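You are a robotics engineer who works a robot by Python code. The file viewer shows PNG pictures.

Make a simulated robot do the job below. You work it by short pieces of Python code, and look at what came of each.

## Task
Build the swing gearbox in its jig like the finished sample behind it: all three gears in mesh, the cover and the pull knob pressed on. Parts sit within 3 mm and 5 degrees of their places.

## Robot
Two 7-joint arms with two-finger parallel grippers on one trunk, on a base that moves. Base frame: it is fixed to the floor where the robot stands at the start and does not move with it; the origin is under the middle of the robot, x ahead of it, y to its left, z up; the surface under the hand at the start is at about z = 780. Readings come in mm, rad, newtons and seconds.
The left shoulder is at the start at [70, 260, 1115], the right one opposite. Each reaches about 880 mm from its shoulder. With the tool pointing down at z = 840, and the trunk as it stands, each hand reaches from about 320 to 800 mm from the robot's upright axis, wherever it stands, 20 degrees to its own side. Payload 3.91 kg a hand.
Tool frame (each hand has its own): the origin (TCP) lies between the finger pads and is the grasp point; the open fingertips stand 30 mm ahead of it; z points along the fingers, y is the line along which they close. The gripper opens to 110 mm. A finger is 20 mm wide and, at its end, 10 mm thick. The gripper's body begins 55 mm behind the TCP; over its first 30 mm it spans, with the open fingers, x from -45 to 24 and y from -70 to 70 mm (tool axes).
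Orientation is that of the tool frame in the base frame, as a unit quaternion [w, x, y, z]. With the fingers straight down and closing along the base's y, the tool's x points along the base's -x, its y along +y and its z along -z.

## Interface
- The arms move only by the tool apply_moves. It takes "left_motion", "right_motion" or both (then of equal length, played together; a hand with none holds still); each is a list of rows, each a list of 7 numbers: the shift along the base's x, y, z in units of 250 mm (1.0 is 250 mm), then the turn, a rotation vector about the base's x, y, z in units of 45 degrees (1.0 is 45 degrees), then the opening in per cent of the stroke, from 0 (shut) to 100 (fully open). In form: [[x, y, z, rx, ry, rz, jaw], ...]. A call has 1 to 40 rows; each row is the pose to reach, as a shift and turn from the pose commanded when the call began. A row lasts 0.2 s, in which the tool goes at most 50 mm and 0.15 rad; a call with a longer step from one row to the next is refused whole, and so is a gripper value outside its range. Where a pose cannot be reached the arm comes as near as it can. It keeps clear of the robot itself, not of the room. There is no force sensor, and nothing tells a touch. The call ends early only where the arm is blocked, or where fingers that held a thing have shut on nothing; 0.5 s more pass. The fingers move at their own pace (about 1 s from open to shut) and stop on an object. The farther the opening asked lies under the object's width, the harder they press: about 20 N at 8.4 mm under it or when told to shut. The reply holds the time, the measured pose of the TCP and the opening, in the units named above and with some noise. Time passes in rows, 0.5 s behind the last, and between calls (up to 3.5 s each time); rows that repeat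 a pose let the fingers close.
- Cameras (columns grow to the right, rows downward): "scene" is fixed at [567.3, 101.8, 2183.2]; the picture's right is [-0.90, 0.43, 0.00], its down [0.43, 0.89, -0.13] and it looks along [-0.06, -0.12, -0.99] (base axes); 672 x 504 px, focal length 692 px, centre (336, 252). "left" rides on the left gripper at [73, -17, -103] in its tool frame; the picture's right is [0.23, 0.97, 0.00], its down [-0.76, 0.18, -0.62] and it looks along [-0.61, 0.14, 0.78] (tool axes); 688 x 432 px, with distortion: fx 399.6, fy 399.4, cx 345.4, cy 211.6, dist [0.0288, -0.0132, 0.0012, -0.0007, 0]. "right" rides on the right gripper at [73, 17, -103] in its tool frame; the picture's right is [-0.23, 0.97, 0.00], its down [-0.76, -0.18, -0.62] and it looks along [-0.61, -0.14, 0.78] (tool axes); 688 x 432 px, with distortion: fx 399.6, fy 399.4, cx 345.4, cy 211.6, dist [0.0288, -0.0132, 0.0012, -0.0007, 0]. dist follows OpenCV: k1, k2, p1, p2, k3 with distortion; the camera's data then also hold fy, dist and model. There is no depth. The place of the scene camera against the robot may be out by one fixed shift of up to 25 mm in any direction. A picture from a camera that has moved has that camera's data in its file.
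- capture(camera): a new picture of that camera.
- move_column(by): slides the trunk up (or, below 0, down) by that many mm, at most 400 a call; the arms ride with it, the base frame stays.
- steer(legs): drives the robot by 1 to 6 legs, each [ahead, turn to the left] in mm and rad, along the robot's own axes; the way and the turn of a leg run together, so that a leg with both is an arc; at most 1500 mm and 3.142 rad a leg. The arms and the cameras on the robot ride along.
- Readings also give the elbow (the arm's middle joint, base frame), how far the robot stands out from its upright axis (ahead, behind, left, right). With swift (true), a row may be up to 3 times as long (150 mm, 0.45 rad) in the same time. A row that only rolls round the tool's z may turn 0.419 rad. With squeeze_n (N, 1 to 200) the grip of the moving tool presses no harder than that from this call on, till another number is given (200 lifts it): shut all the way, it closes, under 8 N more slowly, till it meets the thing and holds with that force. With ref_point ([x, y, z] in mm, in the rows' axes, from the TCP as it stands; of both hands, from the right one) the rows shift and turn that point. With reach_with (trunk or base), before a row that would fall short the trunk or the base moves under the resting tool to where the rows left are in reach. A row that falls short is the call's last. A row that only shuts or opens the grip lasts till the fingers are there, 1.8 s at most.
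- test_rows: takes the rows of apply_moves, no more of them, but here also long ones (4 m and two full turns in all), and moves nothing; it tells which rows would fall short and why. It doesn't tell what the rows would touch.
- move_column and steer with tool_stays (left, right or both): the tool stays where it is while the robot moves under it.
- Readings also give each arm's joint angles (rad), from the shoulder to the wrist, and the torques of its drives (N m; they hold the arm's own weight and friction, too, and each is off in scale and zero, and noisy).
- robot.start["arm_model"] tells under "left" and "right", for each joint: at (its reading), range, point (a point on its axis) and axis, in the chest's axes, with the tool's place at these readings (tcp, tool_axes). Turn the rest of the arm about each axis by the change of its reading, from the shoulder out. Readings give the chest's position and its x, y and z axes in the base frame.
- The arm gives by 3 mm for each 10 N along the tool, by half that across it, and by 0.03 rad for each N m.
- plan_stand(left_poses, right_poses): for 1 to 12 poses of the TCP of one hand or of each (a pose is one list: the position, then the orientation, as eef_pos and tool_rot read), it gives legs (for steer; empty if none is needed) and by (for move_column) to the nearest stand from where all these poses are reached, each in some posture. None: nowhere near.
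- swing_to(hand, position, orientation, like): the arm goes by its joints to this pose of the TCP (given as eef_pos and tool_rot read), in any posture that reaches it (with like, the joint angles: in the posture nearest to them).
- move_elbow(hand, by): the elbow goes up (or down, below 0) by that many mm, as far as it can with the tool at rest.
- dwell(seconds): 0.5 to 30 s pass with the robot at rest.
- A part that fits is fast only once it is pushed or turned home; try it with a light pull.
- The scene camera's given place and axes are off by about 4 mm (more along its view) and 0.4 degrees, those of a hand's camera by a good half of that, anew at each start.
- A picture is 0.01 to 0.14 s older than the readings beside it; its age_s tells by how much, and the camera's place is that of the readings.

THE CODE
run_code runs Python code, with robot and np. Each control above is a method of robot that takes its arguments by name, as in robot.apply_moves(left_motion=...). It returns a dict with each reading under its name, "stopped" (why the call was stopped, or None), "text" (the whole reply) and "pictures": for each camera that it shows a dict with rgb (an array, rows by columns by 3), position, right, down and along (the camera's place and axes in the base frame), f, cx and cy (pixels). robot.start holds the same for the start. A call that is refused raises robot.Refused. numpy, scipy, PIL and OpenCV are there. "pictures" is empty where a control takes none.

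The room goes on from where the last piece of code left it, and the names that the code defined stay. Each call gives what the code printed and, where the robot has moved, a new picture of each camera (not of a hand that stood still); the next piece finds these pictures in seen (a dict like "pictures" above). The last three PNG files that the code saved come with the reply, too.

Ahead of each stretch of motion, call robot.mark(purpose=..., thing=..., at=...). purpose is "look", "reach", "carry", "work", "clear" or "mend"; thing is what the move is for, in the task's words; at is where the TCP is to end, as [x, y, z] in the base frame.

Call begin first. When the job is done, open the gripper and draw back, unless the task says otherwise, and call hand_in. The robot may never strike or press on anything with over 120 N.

Request:
begin()

```text
The code runs in /workdir/runs/start0.
time: 0.0
left_eef_pos: [575.0, 138.6, 1109.6]
left_tool_rot: [0.0, 0.0, 1.0, 0.0]
left_width: 109.8
left_joint angles: [2.279, 0.12, -2.077, 1.246, -1.459, 0.787, 2.555]
left_joint torques: [14.83, -0.7, 4.2, -3.58, -0.5, -0.35, 0.35]
left_elbow: [367.6, 277.9, 1351.5]
right_eef_pos: [555.8, -271.9, 1073.8]
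right_tool_rot: [0.001, 0.0, 1.0, 0.0]
right_width: 110.1
right_joint angles: [2.271, 0.459, -2.082, 1.51, -1.459, 0.623, 2.492]
right_joint torques: [16.88, -3.4, 6.7, -4.19, 0.04, 0.08, 0.08]
right_elbow: [349.7, -402.8, 1329.1]
trunk travel left (down, up): [-625.0, 315.0]
robot x, y, heading: [3.0, -0.2, 0.0]
stands out: [628.0, 284.0, 359.0, 486.0]
chest position: [-0.1, -1.1, 1114.7]
chest axes: [[1.0, 0.0, -0.0002], [0.0, 1.0, 0.0001], [0.0002, -0.0001, 1.0]]
at 0 s; pictures: scene, right, left
```

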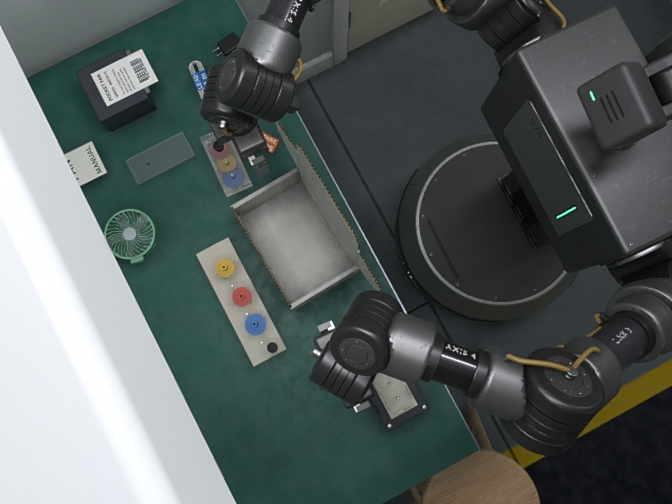

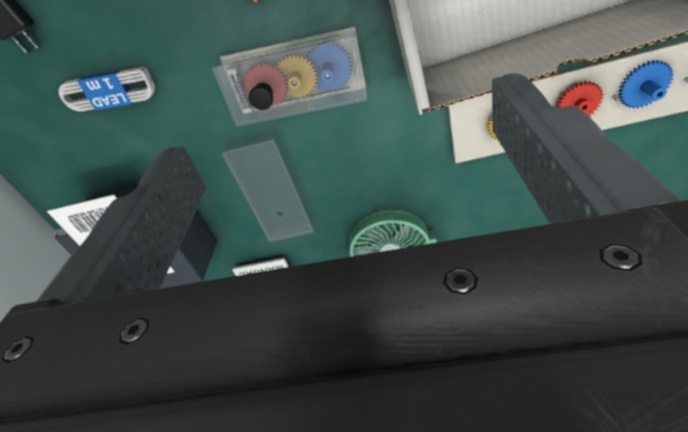

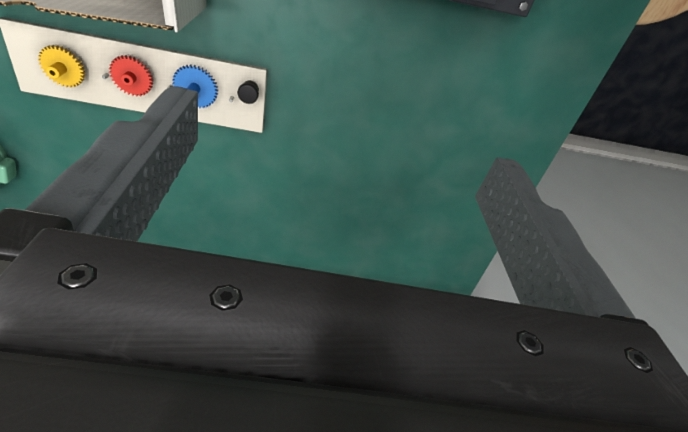

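```python
import numpy as np, cv2, json
from PIL import Image
s=robot.start
print(s.keys())
for k,v in s['pictures'].items():
    print(k,{a:(b if a!='rgb' else b.shape) for a,b in v.items()})
print(json.dumps(s['arm_model'],default=lambda x:np.array(x).tolist()))
def crop(p,box,scale,name):
    im=Image.fromarray(p['rgb']).crop(box)
    im=im.resize((int(im.width*scale),int(im.height*scale)),Image.BICUBIC); im.save(name)
P=s['pictures']
crop(P['scene'],(100,100,460,460),3,'a.png')
crop(P['right'],(180,0,420,260),4,'b.png')
crop(P['left'],(0,0,300,160),4,'c.png')
```

```text
dict_keys(['stopped', 'text', 'time', 'left_eef_pos', 'left_tool_rot', 'left_width', 'left_joint angles', 'left_joint torques', 'left_elbow', 'right_eef_pos', 'right_tool_rot', 'right_width', 'right_joint angles', 'right_joint torques', 'right_elbow', 'trunk travel left (down, up)', 'robot x, y, heading', 'stands out', 'chest position', 'chest axes', 'pictures', 'arm_model'])
scene {'position': array([ 567.3,  101.8, 2183.2]), 'right': array([-0.9021,  0.4315,  0.    ]), 'down': array([ 0.4278,  0.8946, -0.1293]), 'along': array([-0.0558, -0.1167, -0.9916]), 'f': 692.4, 'cx': 336.0, 'cy': 252.0, 'age_s': 0.111, 'rgb': (504, 672, 3)}
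right {'position': array([ 482.4, -252.7, 1176.2]), 'right': array([ 0.226 ,  0.9741, -0.0015]), 'down': array([ 0.7623, -0.1759,  0.6228]), 'along': array([ 0.6065, -0.1419, -0.7824]), 'f': 399.6, 'cx': 345.4, 'cy': 211.6, 'fy': 399.4, 'dist': array([ 0.0288, -0.0132,  0.0012, -0.0007,  0.    ]), 'model': 'radial', 'age_s': 0.04, 'rgb': (432, 688, 3)}
left {'position': array([ 499.4,  121.7, 1212.2]), 'right': array([-2.27e-01,  9.74e-01,  2.00e-04]), 'down': array([0.7617, 0.1773, 0.6232]), 'along': array([ 0.6069,  0.1417, -0.7821]), 'f': 399.6, 'cx': 345.4, 'cy': 211.6, 'fy': 399.4, 'dist': array([ 0.0288, -0.0132,  0.0012, -0.0007,  0.    ]), 'model': 'radial', 'age_s': 0.053, 'rgb': (432, 688, 3)}
{"left": {"at": [2.27957, 0.12025, -2.07747, 1.24582, -1.45997, 0.78697, 2.55481], "range": [[-1.15192, 2.96706], [-0.40143, 2.56563], [-2.56563, 2.56563], [0.03491, 2.51327], [-1.46608, 1.46608], [-2.00713, 2.00713], [-3.00197, 3.00197]], "point": [[69.8, 187.9, 0.1], [69.8, 260.2, 0.1], [155.3, 273.9, 73.4], [367.2, 278.7, 235.3], [528.3, 108.8, 239.2], [574.0, 139.2, 184.5], [574.0, 139.2, 129.5]], "axis": [[0.0, -1.0, 0.0001], [-0.651, 0.0001, 0.7591], [-0.7536, -0.12, -0.6463], [0.5251, 0.4817, -0.7017], [-0.5878, -0.3909, -0.7082], [-0.5536, 0.8328, -0.0002], [-0.0002, 0.0001, 1.0]], "slides": [false, false, false, false, false, false, false], "tcp": [574.0, 139.2, -5.5], "tool_axes": [[-1.0, 0.0001, -0.0002], [0.0001, 1.0, -0.0001], [0.0002, -0.0001, -1.0]]}, "right": {"at": [2.27102, 0.45955, -2.08288, 1.50936, -1.45997, 0.62396, 2.4925], "range": [[-1.15192, 2.96706], [-0.40143, 2.56563], [-2.56563, 2.56563], [0.03491, 2.51327], [-1.46608, 1.46608], [-2.00713, 2.00713], [-3.00197, 3.00197]], "point": [[69.8, -187.7, 0.1], [69.8, -260.1, 0.1], [147.6, -310.4, 65.7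], [348.0, -403.6, 214.8], [519.5, -244.2, 212.1], [555.6, -271.6, 149.2], [555.6, -271.6, 94.2]], "axis": [[0.0, -1.0, 0.0001], [0.6446, -0.0001, -0.7645], [0.6852, -0.4435, 0.5778], [-0.3958, 0.4392, 0.8065], [0.6464, -0.4906, 0.5844], [0.6045, 0.7966, 0.0001], [0.0002, -0.0001, -1.0]], "slides": [false, false, false, false, false, false, false], "tcp": [555.6, -271.6, -40.8], "tool_axes": [[-1.0, 0.0001, -0.0002], [0.0001, 1.0, -0.0001], [0.0002, -0.0001, -1.0]]}}
at 0 s; pictures: a.png, b.png, c.png
```

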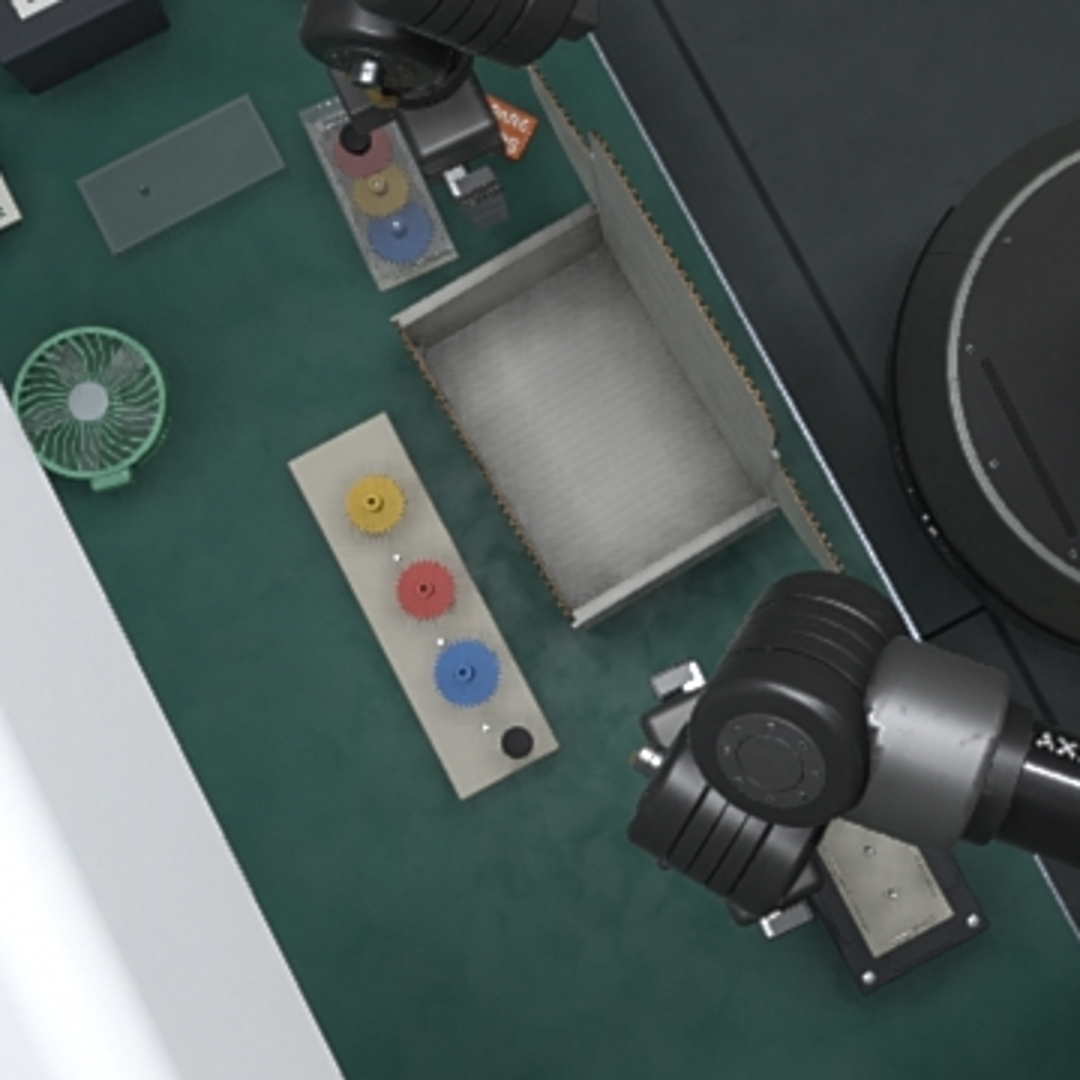

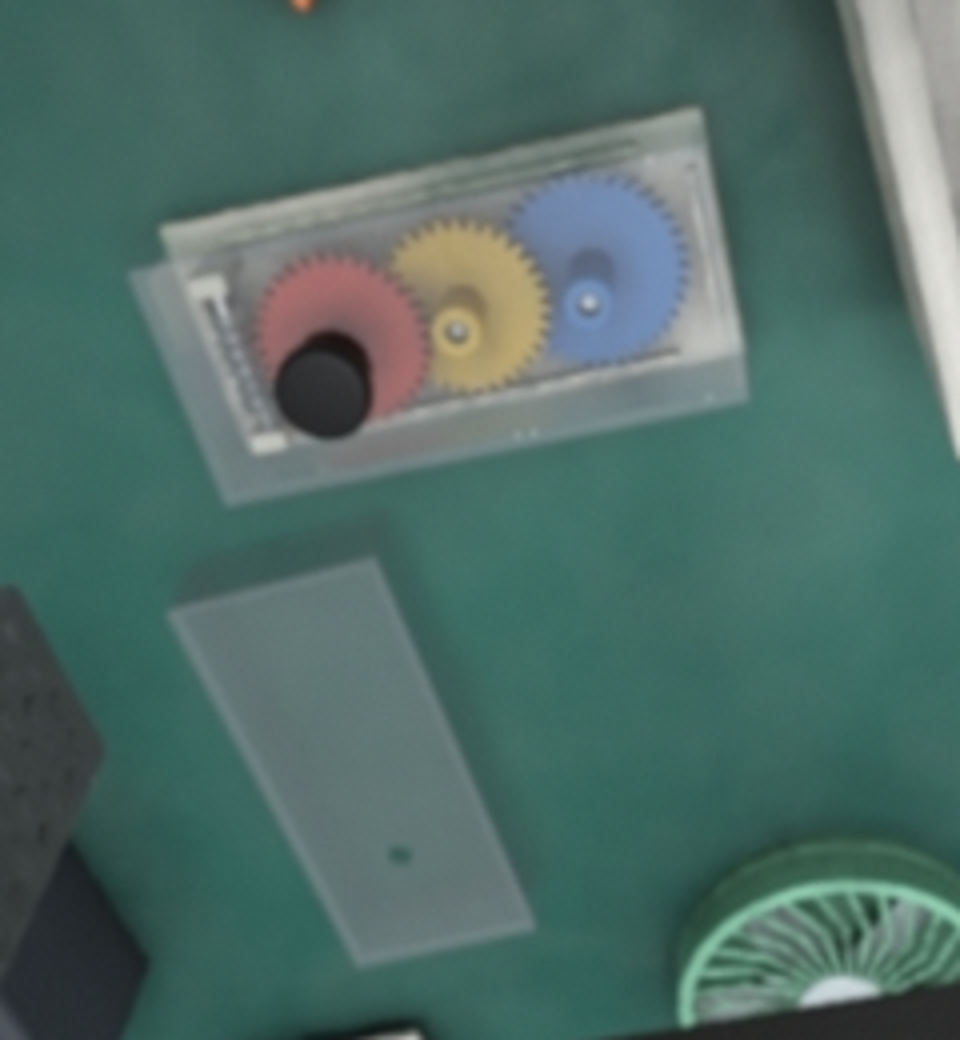

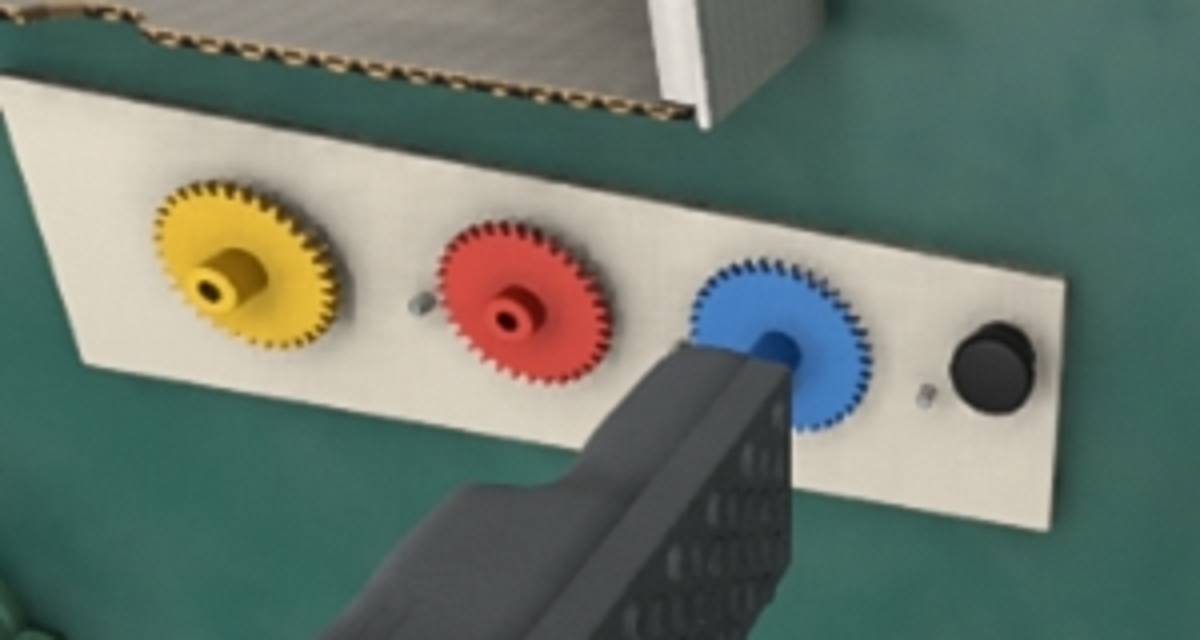

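```python
def ray(p,u,v):
    if 'dist' in p:
        K=np.array([[p['f'],0,p['cx']],[0,p.get('fy',p['f']),p['cy']],[0,0,1.]])
        x,y=cv2.undistortPoints(np.array([[[u,v]]],float),K,np.array(p['dist'],float))[0,0]
    else:
        x=(u-p['cx'])/p['f']; y=(v-p['cy'])/p['f']
    d=x*np.array(p['right'])+y*np.array(p['down'])+np.array(p['along'])
    return np.array(p['position'],float),d/np.linalg.norm(d)
def onz(p,u,v,z):
    o,d=ray(p,u,v); return o+d*(z-o[2])/d[2]
def proj(p,X):
    X=np.atleast_2d(np.array(X,float))-np.array(p['position'])
    c=np.stack([X@np.array(p['right']),X@np.array(p['down']),X@np.array(p['along'])],1)
    x=c[:,0]/c[:,2]; y=c[:,1]/c[:,2]
    if 'dist' in p:
        k1,k2,p1,p2,k3=p['dist']; r2=x*x+y*y; rad=1+k1*r2+k2*r2**2+k3*r2**3
        x,y=x*rad+2*p1*x*y+p2*(r2+2*x*x), y*rad+p1*(r2+2*y*y)+2*p2*x*y
    return np.stack([x*p['f']+p['cx'],y*p.get('fy',p['f'])+p['cy']],1)
def tri(obs):
    A=np.zeros((3,3));b=np.zeros(3)
    R=[ray(*o) for o in obs]
    for o,d in R:
        M=np.eye(3)-np.outer(d,d);A+=M;b+=M@o
    X=np.linalg.solve(A,b)
    return X,[round(float(np.linalg.norm(np.cross(X-o,d))),2) for o,d in R]
np.set_printoptions(precision=1,suppress=True)
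S0,R0,L0=P['scene'],P['right'],P['left']
sc=lambda x,y:(100+x/3-.5+1/6,100+y/3-.5+1/6)
rc=lambda x,y:(180+x/4-.375,y/4-.375)
lc=lambda x,y:(x/4-.375,y/4-.375)
print('yellow top',tri([(S0,*sc(371,501)),(L0,*lc(209,290))]))
print('red top',tri([(S0,*sc(423,589)),(L0,*lc(506,320))]))
print('knob top',tri([(S0,*sc(516,742)),(L0,*lc(992,375))]))
print('card',tri([(S0,*sc(558,747)),(L0,*lc(1064,280))]),tri([(S0,*sc(463,799)),(L0,*lc(1049,530))]),tri([(S0,*sc(289,463)),(L0,*lc(84,362))]))
for a,b in [((248,96),(168,611)),((285,167),(376,557)),((115,253),(535,928)),((79,182),(359,968)),((145,190),(400,854))]:
    print('cover',tri([(S0,*sc(*a)),(R0,*rc(*b))]))
for n,a,b in [('knob',(355,138),(322,390)),('y',(377,186),(457,331)),('b',(398,228),(589,303)),('c',(383,290),(748,399)),('c',(301,112),(229,503))]:
    print('sample',n,tri([(S0,*sc(*a)),(R0,*rc(*b))]))
for a in [(869,850),(892,893),(868,978),(973,920),(878,957),(953,915)]:
    print('jig',onz(S0,*sc(*a),795))
for a in [(395,320),(577,625),(778,505),(595,205),(840,570),(535,68)]:
    print('box',onz(S0,*sc(*a),850))
```

```text
yellow top (array([ 705.2, -130.7,  809. ]), [0.5, 0.5])
red top (array([699.1, -63.1, 802.6]), [0.29, 0.29])
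knob top (array([686.9,  56.6, 797. ]), [1.61, 1.61])
card (array([664.4,  70.8, 778.2]), [1.31, 1.31]) (array([735. ,  75. , 787.3]), [1.45, 1.45]) (array([ 746.9, -182.7,  784.5]), [0.88, 0.88])
cover (array([ 666.7, -429. ,  796.7]), [4.22, 4.22])
cover (array([ 665.6, -372.3,  791.3]), [2.6, 2.6])
cover (array([ 793.5, -363.7,  802.3]), [2.74, 2.74])
cover (array([ 794.9, -420. ,  805.2]), [3.96, 3.96])
cover (array([ 757.5, -395.7,  800.6]), [2.63, 2.63])
sample knob (array([ 613.2, -365.2,  806. ]), [2.56, 2.56])
sample y (array([ 614.8, -335.2,  781.1]), [2.05, 2.05])
sample b (array([ 614.2, -301. ,  783.6]), [2.07, 2.07])
sample c (array([ 642.3, -265.5,  791.8]), [4.24, 4.24])
sample c (array([ 638.8, -400.4,  800. ]), [3.01, 3.01])
jig [506.7 219.  795. ]
jig [505.3 250.5 795. ]
jig [543.5 292.6 795. ]
jig [465.1 288.9 795. ]
jig [531.7 283.3 795. ]
jig [475.5 280.4 795. ]
box [ 638.3 -224.9  850. ]
box [615.4   6.3 850. ]
box [465.6  -7.7 850. ]
box [ 487.8 -238.2  850. ]
box [447.9  47.3 850. ]
box [ 484.1 -339.7  850. ]
at 0 s; pictures: none, as the robot has not moved
```

```python
def cap(cam,n=6):
    ps=[];rs=[]
    for i in range(n):
        r=robot.capture(camera=cam); ps.append(r['pictures'][cam]); rs.append(r)
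    p=dict(ps[-1])
    p['rgbf']=np.mean([q['rgb'].astype(np.float32) for q in ps],0)
    p['rgb']=np.clip(p['rgbf']+.5,0,255).astype(np.uint8)
    for k in ['position','right','down','along']:
        p[k]=np.mean([q[k] for q in ps],0)
    p['sd']=np.std([q['position'] for q in ps],0)
    p['rs']=rs
    return p
S1=cap('scene',6);R1=cap('right',6);L1=cap('left',6)
print(L1['rs'][-1]['text'])
print(L1['rs'][-1].keys())
np.set_printoptions(precision=2,suppress=True)
print(L1['position'],L1['sd'],R1['position'],R1['sd'])
def crop(p,box,scale,name,gamma=1.0,sharp=0):
    a=p['rgbf'] if 'rgbf' in p else p['rgb'].astype(np.float32)
    if sharp:
        a=a+sharp*(a-cv2.GaussianBlur(a,(0,0),1.3))
    a=np.clip(a,0,255)[box[1]:box[3],box[0]:box[2]]
    a=255*(a/255)**gamma
    a=cv2.resize(a,None,fx=scale,fy=scale,interpolation=cv2.INTER_CUBIC)
    a=np.clip(a,0,255).astype(np.uint8)
    if name: Image.fromarray(a).save(name)
    return a
crop(R1,(200,15,380,135),7,'a.png',sharp=1.5)
crop(S1,(340,360,440,445),10,'b.png',sharp=.7)
crop(S1,(115,110,295,210),7,'c.png',sharp=.7);
```

```text
taken
dict_keys(['stopped', 'text', 'taken', 'pictures'])
[ 499.4  121.7 1212.2] [0. 0. 0.] [ 482.4 -252.7 1176.2] [0. 0. 0.]
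at 0 s; pictures: a.png, b.png, c.png
```

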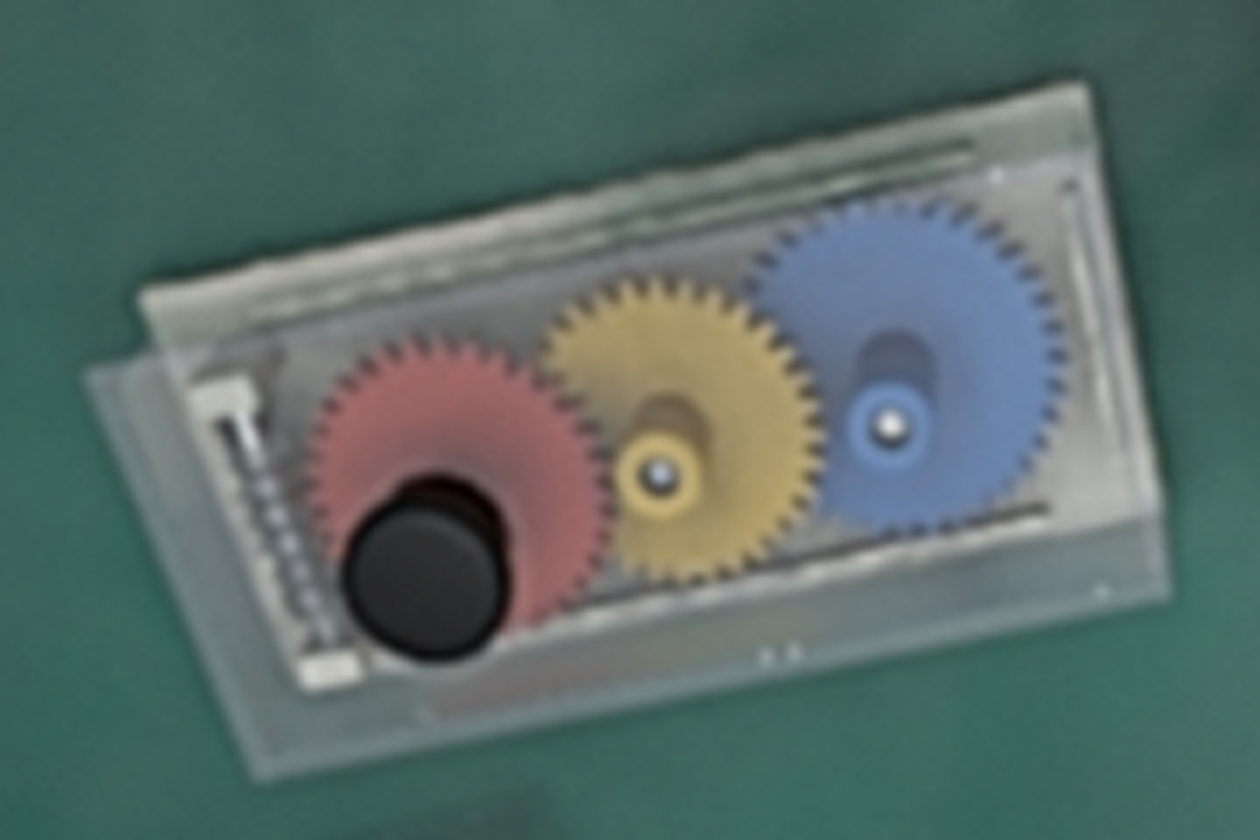

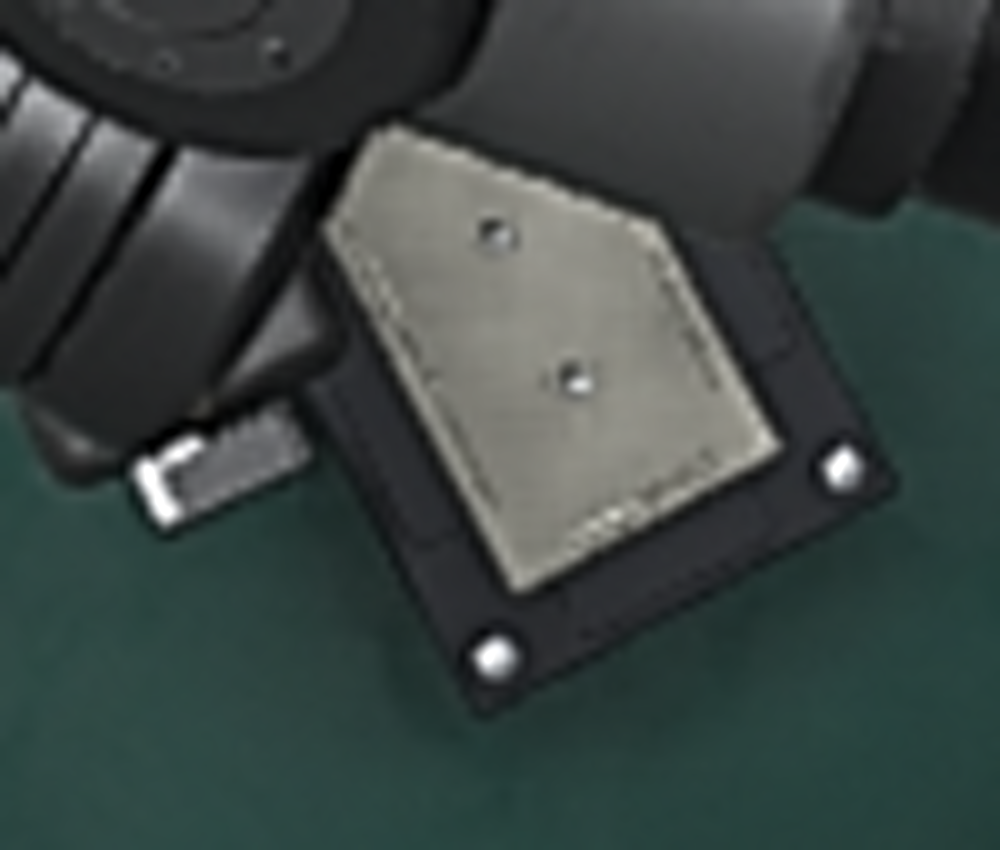

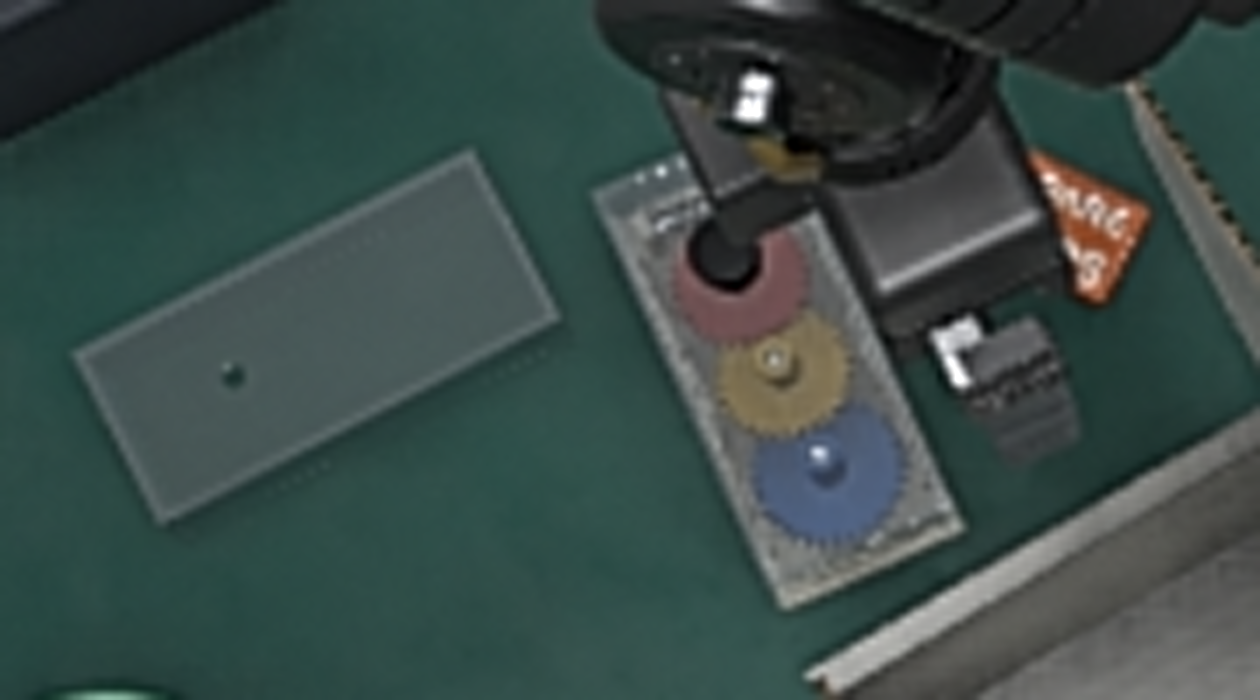

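```python
from scipy.spatial.transform import Rotation as Rot
for uv in [(232,500),(100,228),(40,108)]:
    print([onz(S0,*uv,z) for z in (780,1000,1200,1400)])
RD=np.diag([-1.,1,-1])
def Rz(deg): return Rot.from_euler('z',deg,degrees=True).as_matrix()
def quat(R):
    q=Rot.from_matrix(R).as_quat(); return [q[3],q[0],q[1],q[2]]
def qR(q): return Rot.from_quat([q[1],q[2],q[3],q[0]]).as_matrix()
def trow(p0,p,yaw,j): return list((np.array(p)-np.array(p0))/250)+[0,0,yaw/45,j]
l0=s['left_eef_pos'];r0=s['right_eef_pos']
rows=[trow(l0,p,0,40) for p in [(692,0,900),(692,0,825),(692,0,890),(505,250,890),(505,250,830),(505,250,900),(700,50,900),(705,-130,890),(705,-130,825)]]
print(robot.test_rows(left_motion=rows)['text'])
rows=[trow(r0,p,y,80) for p,y in [((640,-330,1000),92),((730,-395,900),184),((730,-395,815),184),((730,-395,920),184),((680,0,930),130),((508,215,920),93),((508,215,830),93)]]
print(robot.test_rows(right_motion=rows)['text'])
rows=[trow(r0,p,y,80) for p,y in [((730,-395,900),4),((730,-395,815),4),((730,-395,920),4),((680,0,930),-45),((508,215,920),-87),((508,215,830),-87)]]
print(robot.test_rows(right_motion=rows)['text'])
crop(S1,(0,0,672,504),2,'a.png');
```

```text
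[array([882.2, 289.6, 780. ]), array([ 832.83,  260.16, 1000.  ]), array([ 787.95,  233.39, 1200.  ]), array([ 743.06,  206.62, 1400.  ])]
[array([ 903.98, -317.24,  780.  ]), array([ 851.19, -251.54, 1000.  ]), array([ 803.21, -191.81, 1200.  ]), array([ 755.22, -132.09, 1400.  ])]
[array([ 917.66, -606.87,  780.  ]), array([ 862.73, -495.76, 1000.  ]), array([ 812.79, -394.76, 1200.  ]), array([ 762.86, -293.75, 1400.  ])]
left hand would fall short: row 1, 2, 3, 7, 8, 9 (row 1: joint 3 at its end (1 is at the shoulder); short by 51.0 mm and 0.0 rad; no clear posture reaches the last pose from here; it does with the base 200.0 mm ahead and 0.0 to the left; with reach_with the robot looks for a place from which the rows are in reach)
right hand would fall short: row 2, 3, 4, 5, 6, 7 (row 2: joint 3 at its end (1 is at the shoulder); short by 60.0 mm and 0.628 rad; no clear posture reaches the last pose from here; it does with the tool turned by [0.524, 0.035, 0.0] rad about the base axes; with reach_with the robot looks for a place from which the rows are in reach)
right hand would fall short: row 1, 2, 3, 4, 5, 6 (row 1: joint 3 at its end (1 is at the shoulder); short by 56.0 mm and 0.017 rad; no clear posture reaches the last pose from here; it does with the tool turned by [0.524, 0.035, 0.0] rad about the base axes; with reach_with the robot looks for a place from which the rows are in reach)
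at 0 s; pictures: scene, a.png
```

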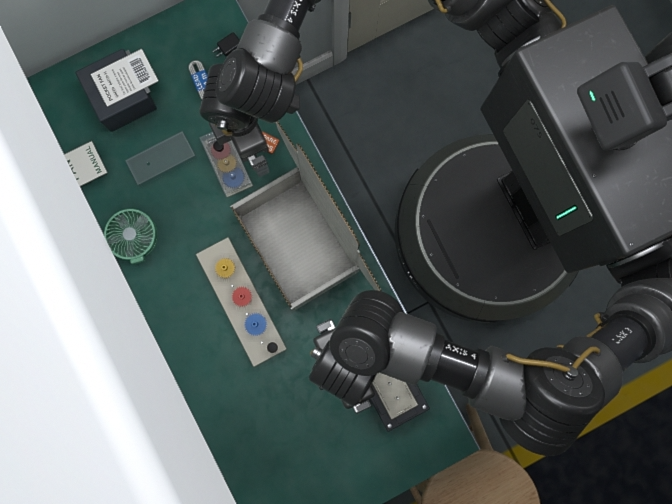

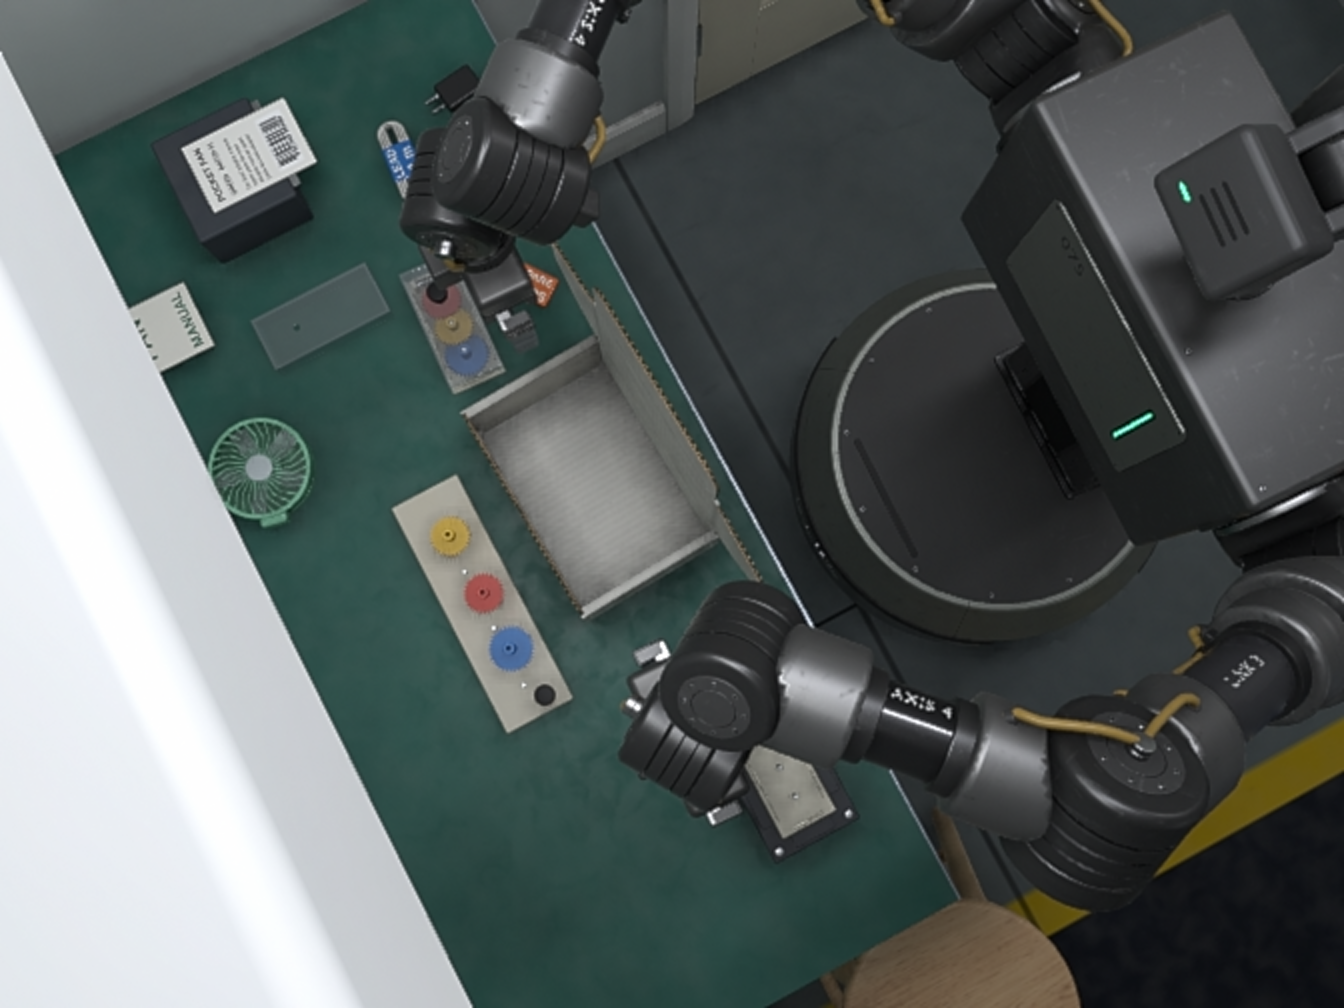

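```python
from scipy.optimize import least_squares
AM=s['arm_model']
def fk(h,q,full=False):
    m=AM[h]; R=np.eye(3); t=np.zeros(3); pts=[]
    for i in range(7):
        a=np.array(m['axis'][i]);a=a/np.linalg.norm(a); p=np.array(m['point'][i])
        pts.append(R@p+t)
        th=q[i]-m['at'][i]
        K=np.array([[0,-a[2],a[1]],[a[2],0,-a[0]],[-a[1],a[0],0]])
        Ri=np.eye(3)+np.sin(th)*K+(1-np.cos(th))*K@K
        t=t+R@(p-Ri@p); R=R@Ri
    T=R@np.array(m['tcp'])+t; RR=R@np.array(m['tool_axes']).T
    return (T,RR,np.array(pts)) if full else (T,RR)
def ik(h,p,R,q0,w=0.0,margin=0.01):
    rg=np.array(AM[h]['range']); lo=rg[:,0]+margin;hi=rg[:,1]-margin
    def f(q):
        T,RR=fk(h,q)
        return np.r_[T-p,300*Rot.from_matrix(RR@R.T).as_rotvec(),w*(q-q0)]
    r=least_squares(f,np.clip(q0,lo+1e-4,hi-1e-4),bounds=(lo,hi),max_nfev=60)
    return r.x,np.linalg.norm(r.fun[:6])
rng=np.random.default_rng(0)
def sols(h,p,R,chest=(0,0,1114.7),head=0,n=14):
    pc=Rz(-head)@(np.array(p,float)-chest); Rc=Rz(-head)@R
    rg=np.array(AM[h]['range']); out=[]
    for i in range(n):
        q0=np.array(AM[h]['at']) if i==0 else rng.uniform(rg[:,0],rg[:,1])
        q,e=ik(h,pc,Rc,q0)
        if e<.5 or i==0: out.append((q,round(e,1),Rz(head)@fk(h,q,True)[2][3]+chest))
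    return out
for p in [(692,0,825),(705,-130,825),(505,250,830)]:
    print(p)
    for o in sols('left',p,RD): print(o)
print(robot.plan_stand(left_poses=[list(p)+quat(RD) for p in [(692,0,825),(705,-130,825),(705,-130,890),(505,250,830),(505,250,900)]])['text'])
print(robot.plan_stand(right_poses=[[730,-395,815]+quat(RD)])['text'])
print(onz(S0,235,0,780),onz(S0,478,450,780),onz(S0,398,228,250))
```

```text
(692, 0, 825)
(array([ 1.64, -0.37, -2.56,  0.45, -0.96,  0.88,  2.69]), np.float64(23.1), array([ 416.81,  106.28, 1112.44]))
(array([ 1.35, -0.33, -0.11,  0.13, -0.51, -1.49,  0.85]), np.float64(0.0), array([ 424.93,  134.26, 1068.59]))
(705, -130, 825)
(array([ 1.71, -0.39, -2.47,  0.66, -0.71,  0.74,  2.99]), np.float64(89.8), array([ 412.25,   98.13, 1138.73]))
(505, 250, 830)
(array([ 1.81,  0.57, -2.03,  1.87, -1.2 ,  0.09,  2.84]), np.float64(0.0), array([ 396.65,  442.37, 1178.82]))
(array([ 1.62,  0.62, -1.72,  1.84, -1.45,  0.01,  2.79]), np.float64(0.0), array([ 395.44,  455.01, 1125.86]))
(array([ 1.62,  0.62, -1.71,  1.84, -1.45,  0.01,  2.79]), np.float64(0.0), array([ 395.42,  455.05, 1125.41]))
(array([ 1.66,  0.61, -1.79,  1.85, -1.39,  0.03,  2.8 ]), np.float64(0.0), array([ 395.77,  453.33, 1138.39]))
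(array([ 1.62,  0.62, -1.72,  1.84, -1.45,  0.01,  2.79]), np.float64(0.0), array([ 395.43,  455.01, 1125.79]))
legs: [[0.0, -0.785], [212.1, 0.0], [0.0, 0.785]]
by: 0.0
legs: [[150.0, 0.0]]
by: 0.0
[ 448.59 -648.77  780.  ] [405.68 412.32 780.  ] [ 270.78 -111.81  250.  ]
at 0 s; pictures: scene
```

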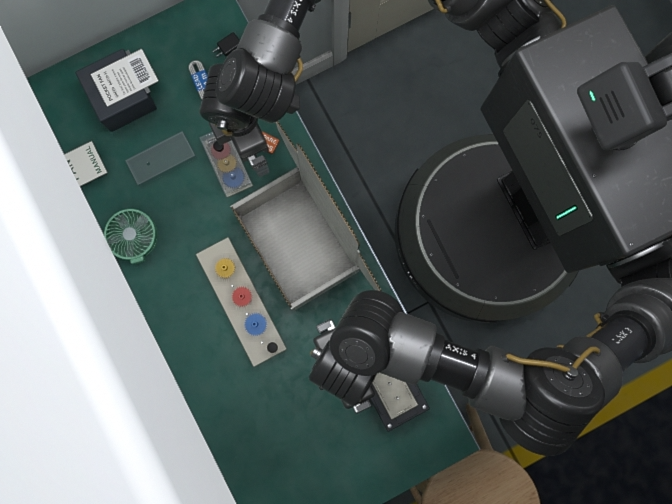

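```python
print('stool leg',[onz(S0,471,408,z) for z in (0,200,400)])
print('stool seat',[onz(S0,482,451,z) for z in (450,650)],[onz(S0,535,500,z) for z in (450,650)])
print('base rim',[onz(S0,*uv,z) for z in (100,250) for uv in [(398,228),(490,320),(490,135)]])
print('chest',[onz(S0,*uv,z) for z in (1000,1100) for uv in [(481,108),(571,272)]])
T=[((692,0,825),92),((705,-130,825),92),((705,-130,900),92),((505,250,830),92),((505,250,910),92),((508,189,830),92),((730,-395,815),184),((730,-395,920),184),((700,-100,920),140),((650,150,910),92)]
rg=np.array(AM['right']['range'])
for st in [(140,50,40,1114.7),(145,120,20,1114.7),(150,40,30,1114.7),(130,41,35,1114.7),(130,41,35,1180),(110,40,40,1114.7),(100,41,45,1114.7)]:
    print(st)
    ch=np.array([st[0],st[1],st[3]])
    for p,y in T:
        q,e=ik('right',Rz(-st[2])@(np.array(p)-ch),Rz(y-st[2])@RD,np.array([1.9,.4,-2.1,1.5,-1.2,.3,1.0]),margin=.05)
        print('  ',p,q,round(e,1),Rz(st[2])@fk('right',q,True)[2][3]+ch)
crop(S1,(380,100,672,504),3,'a.png',gamma=.6);
crop(R1,(0,130,340,330),4,'b.png',gamma=.7,sharp=1);
crop(S1,(60,30,220,200),6,'c.png',gamma=.6);
```

```text
stool leg [array([277.91, 463.24,   0.  ]), array([304.42, 430.13, 200.  ]), array([330.93, 397.02, 400.  ])]
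stool seat [array([359.97, 491.65, 450.  ]), array([383.89, 446.66, 650.  ])] [array([297.04, 649.09, 450.  ]), array([328.23, 585.93, 650.  ])]
base rim [array([ 247.78, -128.38,  100.  ]), array([122.52, 241.05, 100.  ]), array([-138.87, -267.46,  100.  ]), array([ 270.78, -111.81,  250.  ]), array([154.54, 231.02, 250.  ]), array([ -88.02, -240.87,  250.  ])]
chest [array([ 158.04, -158.69, 1000.  ]), array([ 151.7 ,  167.88, 1000.  ]), array([ 192.63, -136.68, 1100.  ]), array([ 186.82,  162.3 , 1100.  ])]
(140, 50, 40, 1114.7)
   (692, 0, 825) [ 1.92  1.06 -2.16  2.23 -1.24 -0.04  1.77] 0.0 [ 718.36 -219.46 1168.59]
   (705, -130, 825) [ 2.34  1.46 -2.52  2.23 -1.38 -0.05  1.39] 0.0 [ 647.56 -351.81 1138.28]
   (705, -130, 900) [ 2.48  1.33 -2.52  2.26 -1.42  0.12  1.51] 33.6 [ 660.31 -326.55 1185.03]
   (505, 250, 830) [ 1.63  0.21 -1.73  2.08 -1.42 -0.01  2.52] 0.0 [ 680.34   99.39 1133.9 ]
   (505, 250, 910) [ 1.82  0.23 -1.66  2.13 -1.42  0.19  2.57] 0.0 [ 675.22   87.8  1205.35]
   (508, 189, 830) [ 1.64  0.32 -1.74  2.3  -1.42 -0.05  2.64] 0.0 [ 700.93   62.62 1134.98]
   (730, -395, 815) [ 1.46  1.96 -1.65  1.66 -1.39  0.02 -1.23] 0.0 [ 507.17 -454.42 1124.61]
   (730, -395, 920) [ 0.93  2.05 -1.12  1.73 -1.4   0.26 -1.18] 0.0 [ 498.63 -443.54 1214.92]
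   (700, -100, 920) [ 2.56  1.27 -2.52  2.31 -1.42  0.2   0.75] 15.2 [ 660.47 -316.79 1210.08]
   (650, 150, 910) [ 2.    0.64 -1.99  2.12 -1.26  0.21  2.11] 0.0 [ 717.95  -69.28 1238.07]
(145, 120, 20, 1114.7)
   (692, 0, 825) [ 1.84  0.72 -2.09  2.   -1.18  0.05  1.55] 0.0 [ 655.66 -214.79 1179.72]
   (705, -130, 825) [ 1.91  1.04 -2.17  1.99 -1.23  0.04  1.21] 0.0 [ 600.47 -325.4  1169.27]
   (705, -130, 900) [ 2.17  1.02 -2.26  2.03 -1.29  0.2   1.24] 0.0 [ 584.73 -326.8  1222.32]
   (505, 250, 830) [ 1.64 -0.02 -1.72  1.98 -1.41  0.    2.3 ] 0.0 [ 641.27   63.4  1135.49]
   (505, 250, 910) [ 1.82  0.   -1.63  2.02 -1.41  0.2   2.35] 0.0 [ 634.29   53.54 1205.83]
   (508, 189, 830) [ 1.64  0.12 -1.73  2.19 -1.41 -0.03  2.38] 0.0 [ 660.29   15.7  1135.61]
   (730, -395, 815) [ 1.96  1.43 -2.19  1.39 -1.36  0.09 -1.34] 0.0 [ 500.78 -422.11 1128.26]
   (730, -395, 920) [ 2.35  1.31 -2.52  1.32 -1.42  0.23 -1.35] 42.2 [ 516.93 -404.97 1179.23]
   (700, -100, 920) [ 2.2   0.95 -2.24  2.06 -1.29  0.25  0.5 ] 0.0 [ 593.04 -306.   1240.23]
   (650, 150, 910) [ 1.85  0.38 -1.77  1.91 -1.4   0.21  1.85] 0.0 [ 666.93  -84.46 1208.9 ]
(150, 40, 30, 1114.7)
   (692, 0, 825) [ 1.84  0.76 -2.08  2.09 -1.19  0.01  1.76] 0.0 [ 708.76 -217.62 1177.56]
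   (705, -130, 825) [ 1.95  1.13 -2.19  2.15 -1.25 -0.02  1.46] 0.0 [ 660.72 -347.6  1166.14]
   (705, -130, 900) [ 2.25  1.1  -2.3   2.2  -1.31  0.17  1.5 ] 0.0 [ 644.18 -352.54 1219.59]
   (505, 250, 830) [ 1.63 -0.01 -1.71  1.86 -1.42  0.02  2.35] 0.0 [ 649.67   69.11 1132.9 ]
   (505, 250, 910) [ 1.82  0.   -1.65  1.9  -1.42  0.21  2.4 ] 0.0 [ 643.67   59.67 1204.57]
   (508, 189, 830) [ 1.63  0.11 -1.72  2.1  -1.42 -0.02  2.47] 0.0 [ 674.58   28.81 1133.98]
   (730, -395, 815) [ 1.36  1.69 -1.52  1.71 -1.41  0.   -1.1 ] 0.0 [ 517.45 -486.14 1119.51]
   (730, -395, 920) [ 2.35  1.44 -2.52  1.43 -1.42  0.15 -1.16] 109.2 [ 584.33 -439.65 1145.42]
   (700, -100, 920) [ 2.26  1.02 -2.26  2.22 -1.3   0.22  0.76] 0.0 [ 652.66 -327.02 1239.  ]
   (650, 150, 910) [ 1.86  0.4  -1.78  1.91 -1.39  0.21  1.99] 0.0 [ 701.    -79.35 1210.09]
(130, 41, 35, 1114.7)
   (692, 0, 825) [ 1.87  0.9  -2.12  2.1  -1.21  0.    1.72] 0.0 [ 701.   -219.41 1173.85]
   (705, -130, 825) [ 2.03  1.27 -2.26  2.14 -1.29 -0.02  1.4 ] 0.0 [ 646.34 -346.88 1157.69]
   (705, -130, 900) [ 2.4   1.23 -2.44  2.19 -1.37  0.17  1.44] 0.0 [ 632.05 -351.28 1207.42]
   (505, 250, 830) [ 1.64  0.12 -1.73  1.93 -1.41  0.01  2.38] 0.0 [ 654.69   73.76 1134.91]
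   (505, 250, 910) [ 1.82  0.13 -1.67  1.97 -1.42  0.2   2.42] 0.0 [ 648.86   63.73 1204.84]
   (508, 189, 830) [ 1.64  0.24 -1.73  2.16 -1.42 -0.03  2.48] 0.0 [ 677.89   32.5  1134.18]
   (730, -395, 815) [ 1.43  1.79 -1.6   1.64 -1.4   0.02 -1.17] 0.0 [ 510.96 -469.02 1120.81]
   (730, -395, 920) [ 0.68  1.92 -0.83  1.71 -1.42  0.25 -1.12] 0.0 [ 502.29 -459.28 1212.07]
   (700, -100, 920) [ 2.39  1.14 -2.38  2.21 -1.35  0.22  0.7 ] 0.0 [ 641.72 -326.35 1229.15]
   (650, 150, 910) [ 1.92  0.52 -1.9   1.96 -1.32  0.23  2.  ] 0.0 [ 695.79  -78.36 1224.42]
(130, 41, 35, 1180)
   (692, 0, 825) [ 1.69  0.89 -2.11  2.01 -1.13 -0.12  1.66] 0.0 [ 707.7  -209.47 1194.06]
   (705, -130, 825) [ 1.79  1.24 -2.23  2.05 -1.14 -0.14  1.33] 0.0 [ 656.91 -334.91 1193.04]
   (705, -130, 900) [ 2.08  1.26 -2.29  2.15 -1.3   0.    1.41] 0.0 [ 644.84 -347.62 1229.55]
   (505, 250, 830) [ 1.48  0.11 -1.77  1.84 -1.39 -0.14  2.3 ] 0.0 [ 652.31   74.74 1141.32]
   (505, 250, 910) [ 1.67  0.12 -1.71  1.94 -1.42  0.04  2.39] 0.0 [ 654.52   72.53 1211.96]
   (508, 189, 830) [ 1.47  0.24 -1.77  2.06 -1.42 -0.19  2.4 ] 0.0 [ 675.76   32.45 1137.2 ]
   (730, -395, 815) [ 1.79  1.76 -2.1   1.57 -1.26 -0.04 -1.21] 0.0 [ 518.79 -463.97 1155.25]
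   (730, -395, 920) [ 1.07  1.82 -1.23  1.68 -1.41  0.1  -1.14] 0.0 [ 508.59 -467.88 1220.43]
   (700, -100, 920) [ 2.11  1.18 -2.27  2.18 -1.3   0.05  0.68] 0.0 [ 657.44 -322.67 1248.29]
   (650, 150, 910) [ 1.71  0.53 -1.81  1.92 -1.37  0.06  1.96] 0.0 [ 708.99  -72.91 1221.78]
(110, 40, 40, 1114.7)
   (692, 0, 825) [ 1.91  1.04 -2.16  2.1  -1.23  0.    1.67] 0.0 [ 690.81 -221.22 1169.19]
   (705, -130, 825) [ 2.19  1.41 -2.39  2.11 -1.35 -0.02  1.33] 0.0 [ 630.33 -345.44 1144.7 ]
   (705, -130, 900) [ 2.47  1.32 -2.52  2.14 -1.42  0.14  1.39] 19.9 [ 631.6  -333.84 1187.96]
   (505, 250, 830) [ 1.63  0.25 -1.73  1.99 -1.42 -0.    2.39] 0.0 [ 658.16   76.61 1133.42]
   (505, 250, 910) [ 1.82  0.26 -1.69  2.03 -1.42  0.2   2.44] 0.0 [ 652.01   66.35 1205.07]
   (508, 189, 830) [ 1.64  0.38 -1.74  2.21 -1.42 -0.04  2.49] 0.0 [ 679.35   34.3  1134.56]
   (730, -395, 815) [ 1.41  1.87 -1.61  1.57 -1.37  0.05 -1.24] 0.0 [ 506.34 -450.65 1126.85]
   (730, -395, 920) [ 0.83  1.98 -1.01  1.63 -1.41  0.26 -1.19] 0.0 [ 497.68 -440.98 1212.37]
   (700, -100, 920) [ 2.54  1.25 -2.52  2.18 -1.42  0.21  0.64] 4.0 [ 632.91 -322.17 1212.54]
   (650, 150, 910) [ 2.01  0.63 -2.03  2.   -1.25  0.24  1.99] 0.0 [ 687.62  -76.93 1238.34]
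(100, 41, 45, 1114.7)
   (692, 0, 825) [ 1.97  1.19 -2.21  2.13 -1.27 -0.01  1.64] 0.0 [ 686.83 -223.32 1162.15]
   (705, -130, 825) [ 2.35  1.53 -2.52  2.08 -1.42 -0.05  1.28] 17.8 [ 629.16 -331.28 1119.94]
   (705, -130, 900) [ 2.42  1.38 -2.52  2.08 -1.42  0.09  1.38] 64.3 [ 648.42 -299.12 1164.92]
   (505, 250, 830) [ 1.64  0.37 -1.75  2.07 -1.41 -0.01  2.44] 0.0 [ 667.24   85.67 1135.4 ]
   (505, 250, 910) [ 1.85  0.38 -1.72  2.12 -1.4   0.19  2.49] 0.0 [ 660.34   74.11 1209.64]
   (508, 189, 830) [ 1.65  0.5  -1.76  2.29 -1.41 -0.05  2.53] 0.0 [ 686.58   43.46 1136.7 ]
   (730, -395, 815) [ 1.44  1.98 -1.66  1.52 -1.36  0.06 -1.31] 0.0 [ 502.75 -432.94 1128.32]
   (730, -395, 920) [ 0.96  2.06 -1.18  1.58 -1.41  0.27 -1.26] 0.0 [ 494.64 -422.89 1212.72]
   (700, -100, 920) [ 2.49  1.3  -2.52  2.15 -1.42  0.16  0.67] 51.0 [ 652.5  -283.59 1192.68]
   (650, 150, 910) [ 2.06  0.76 -2.1   2.06 -1.25  0.23  2.  ] 0.0 [ 691.3   -75.69 1239.62]
at 0 s; pictures: a.png, b.png, c.png
```

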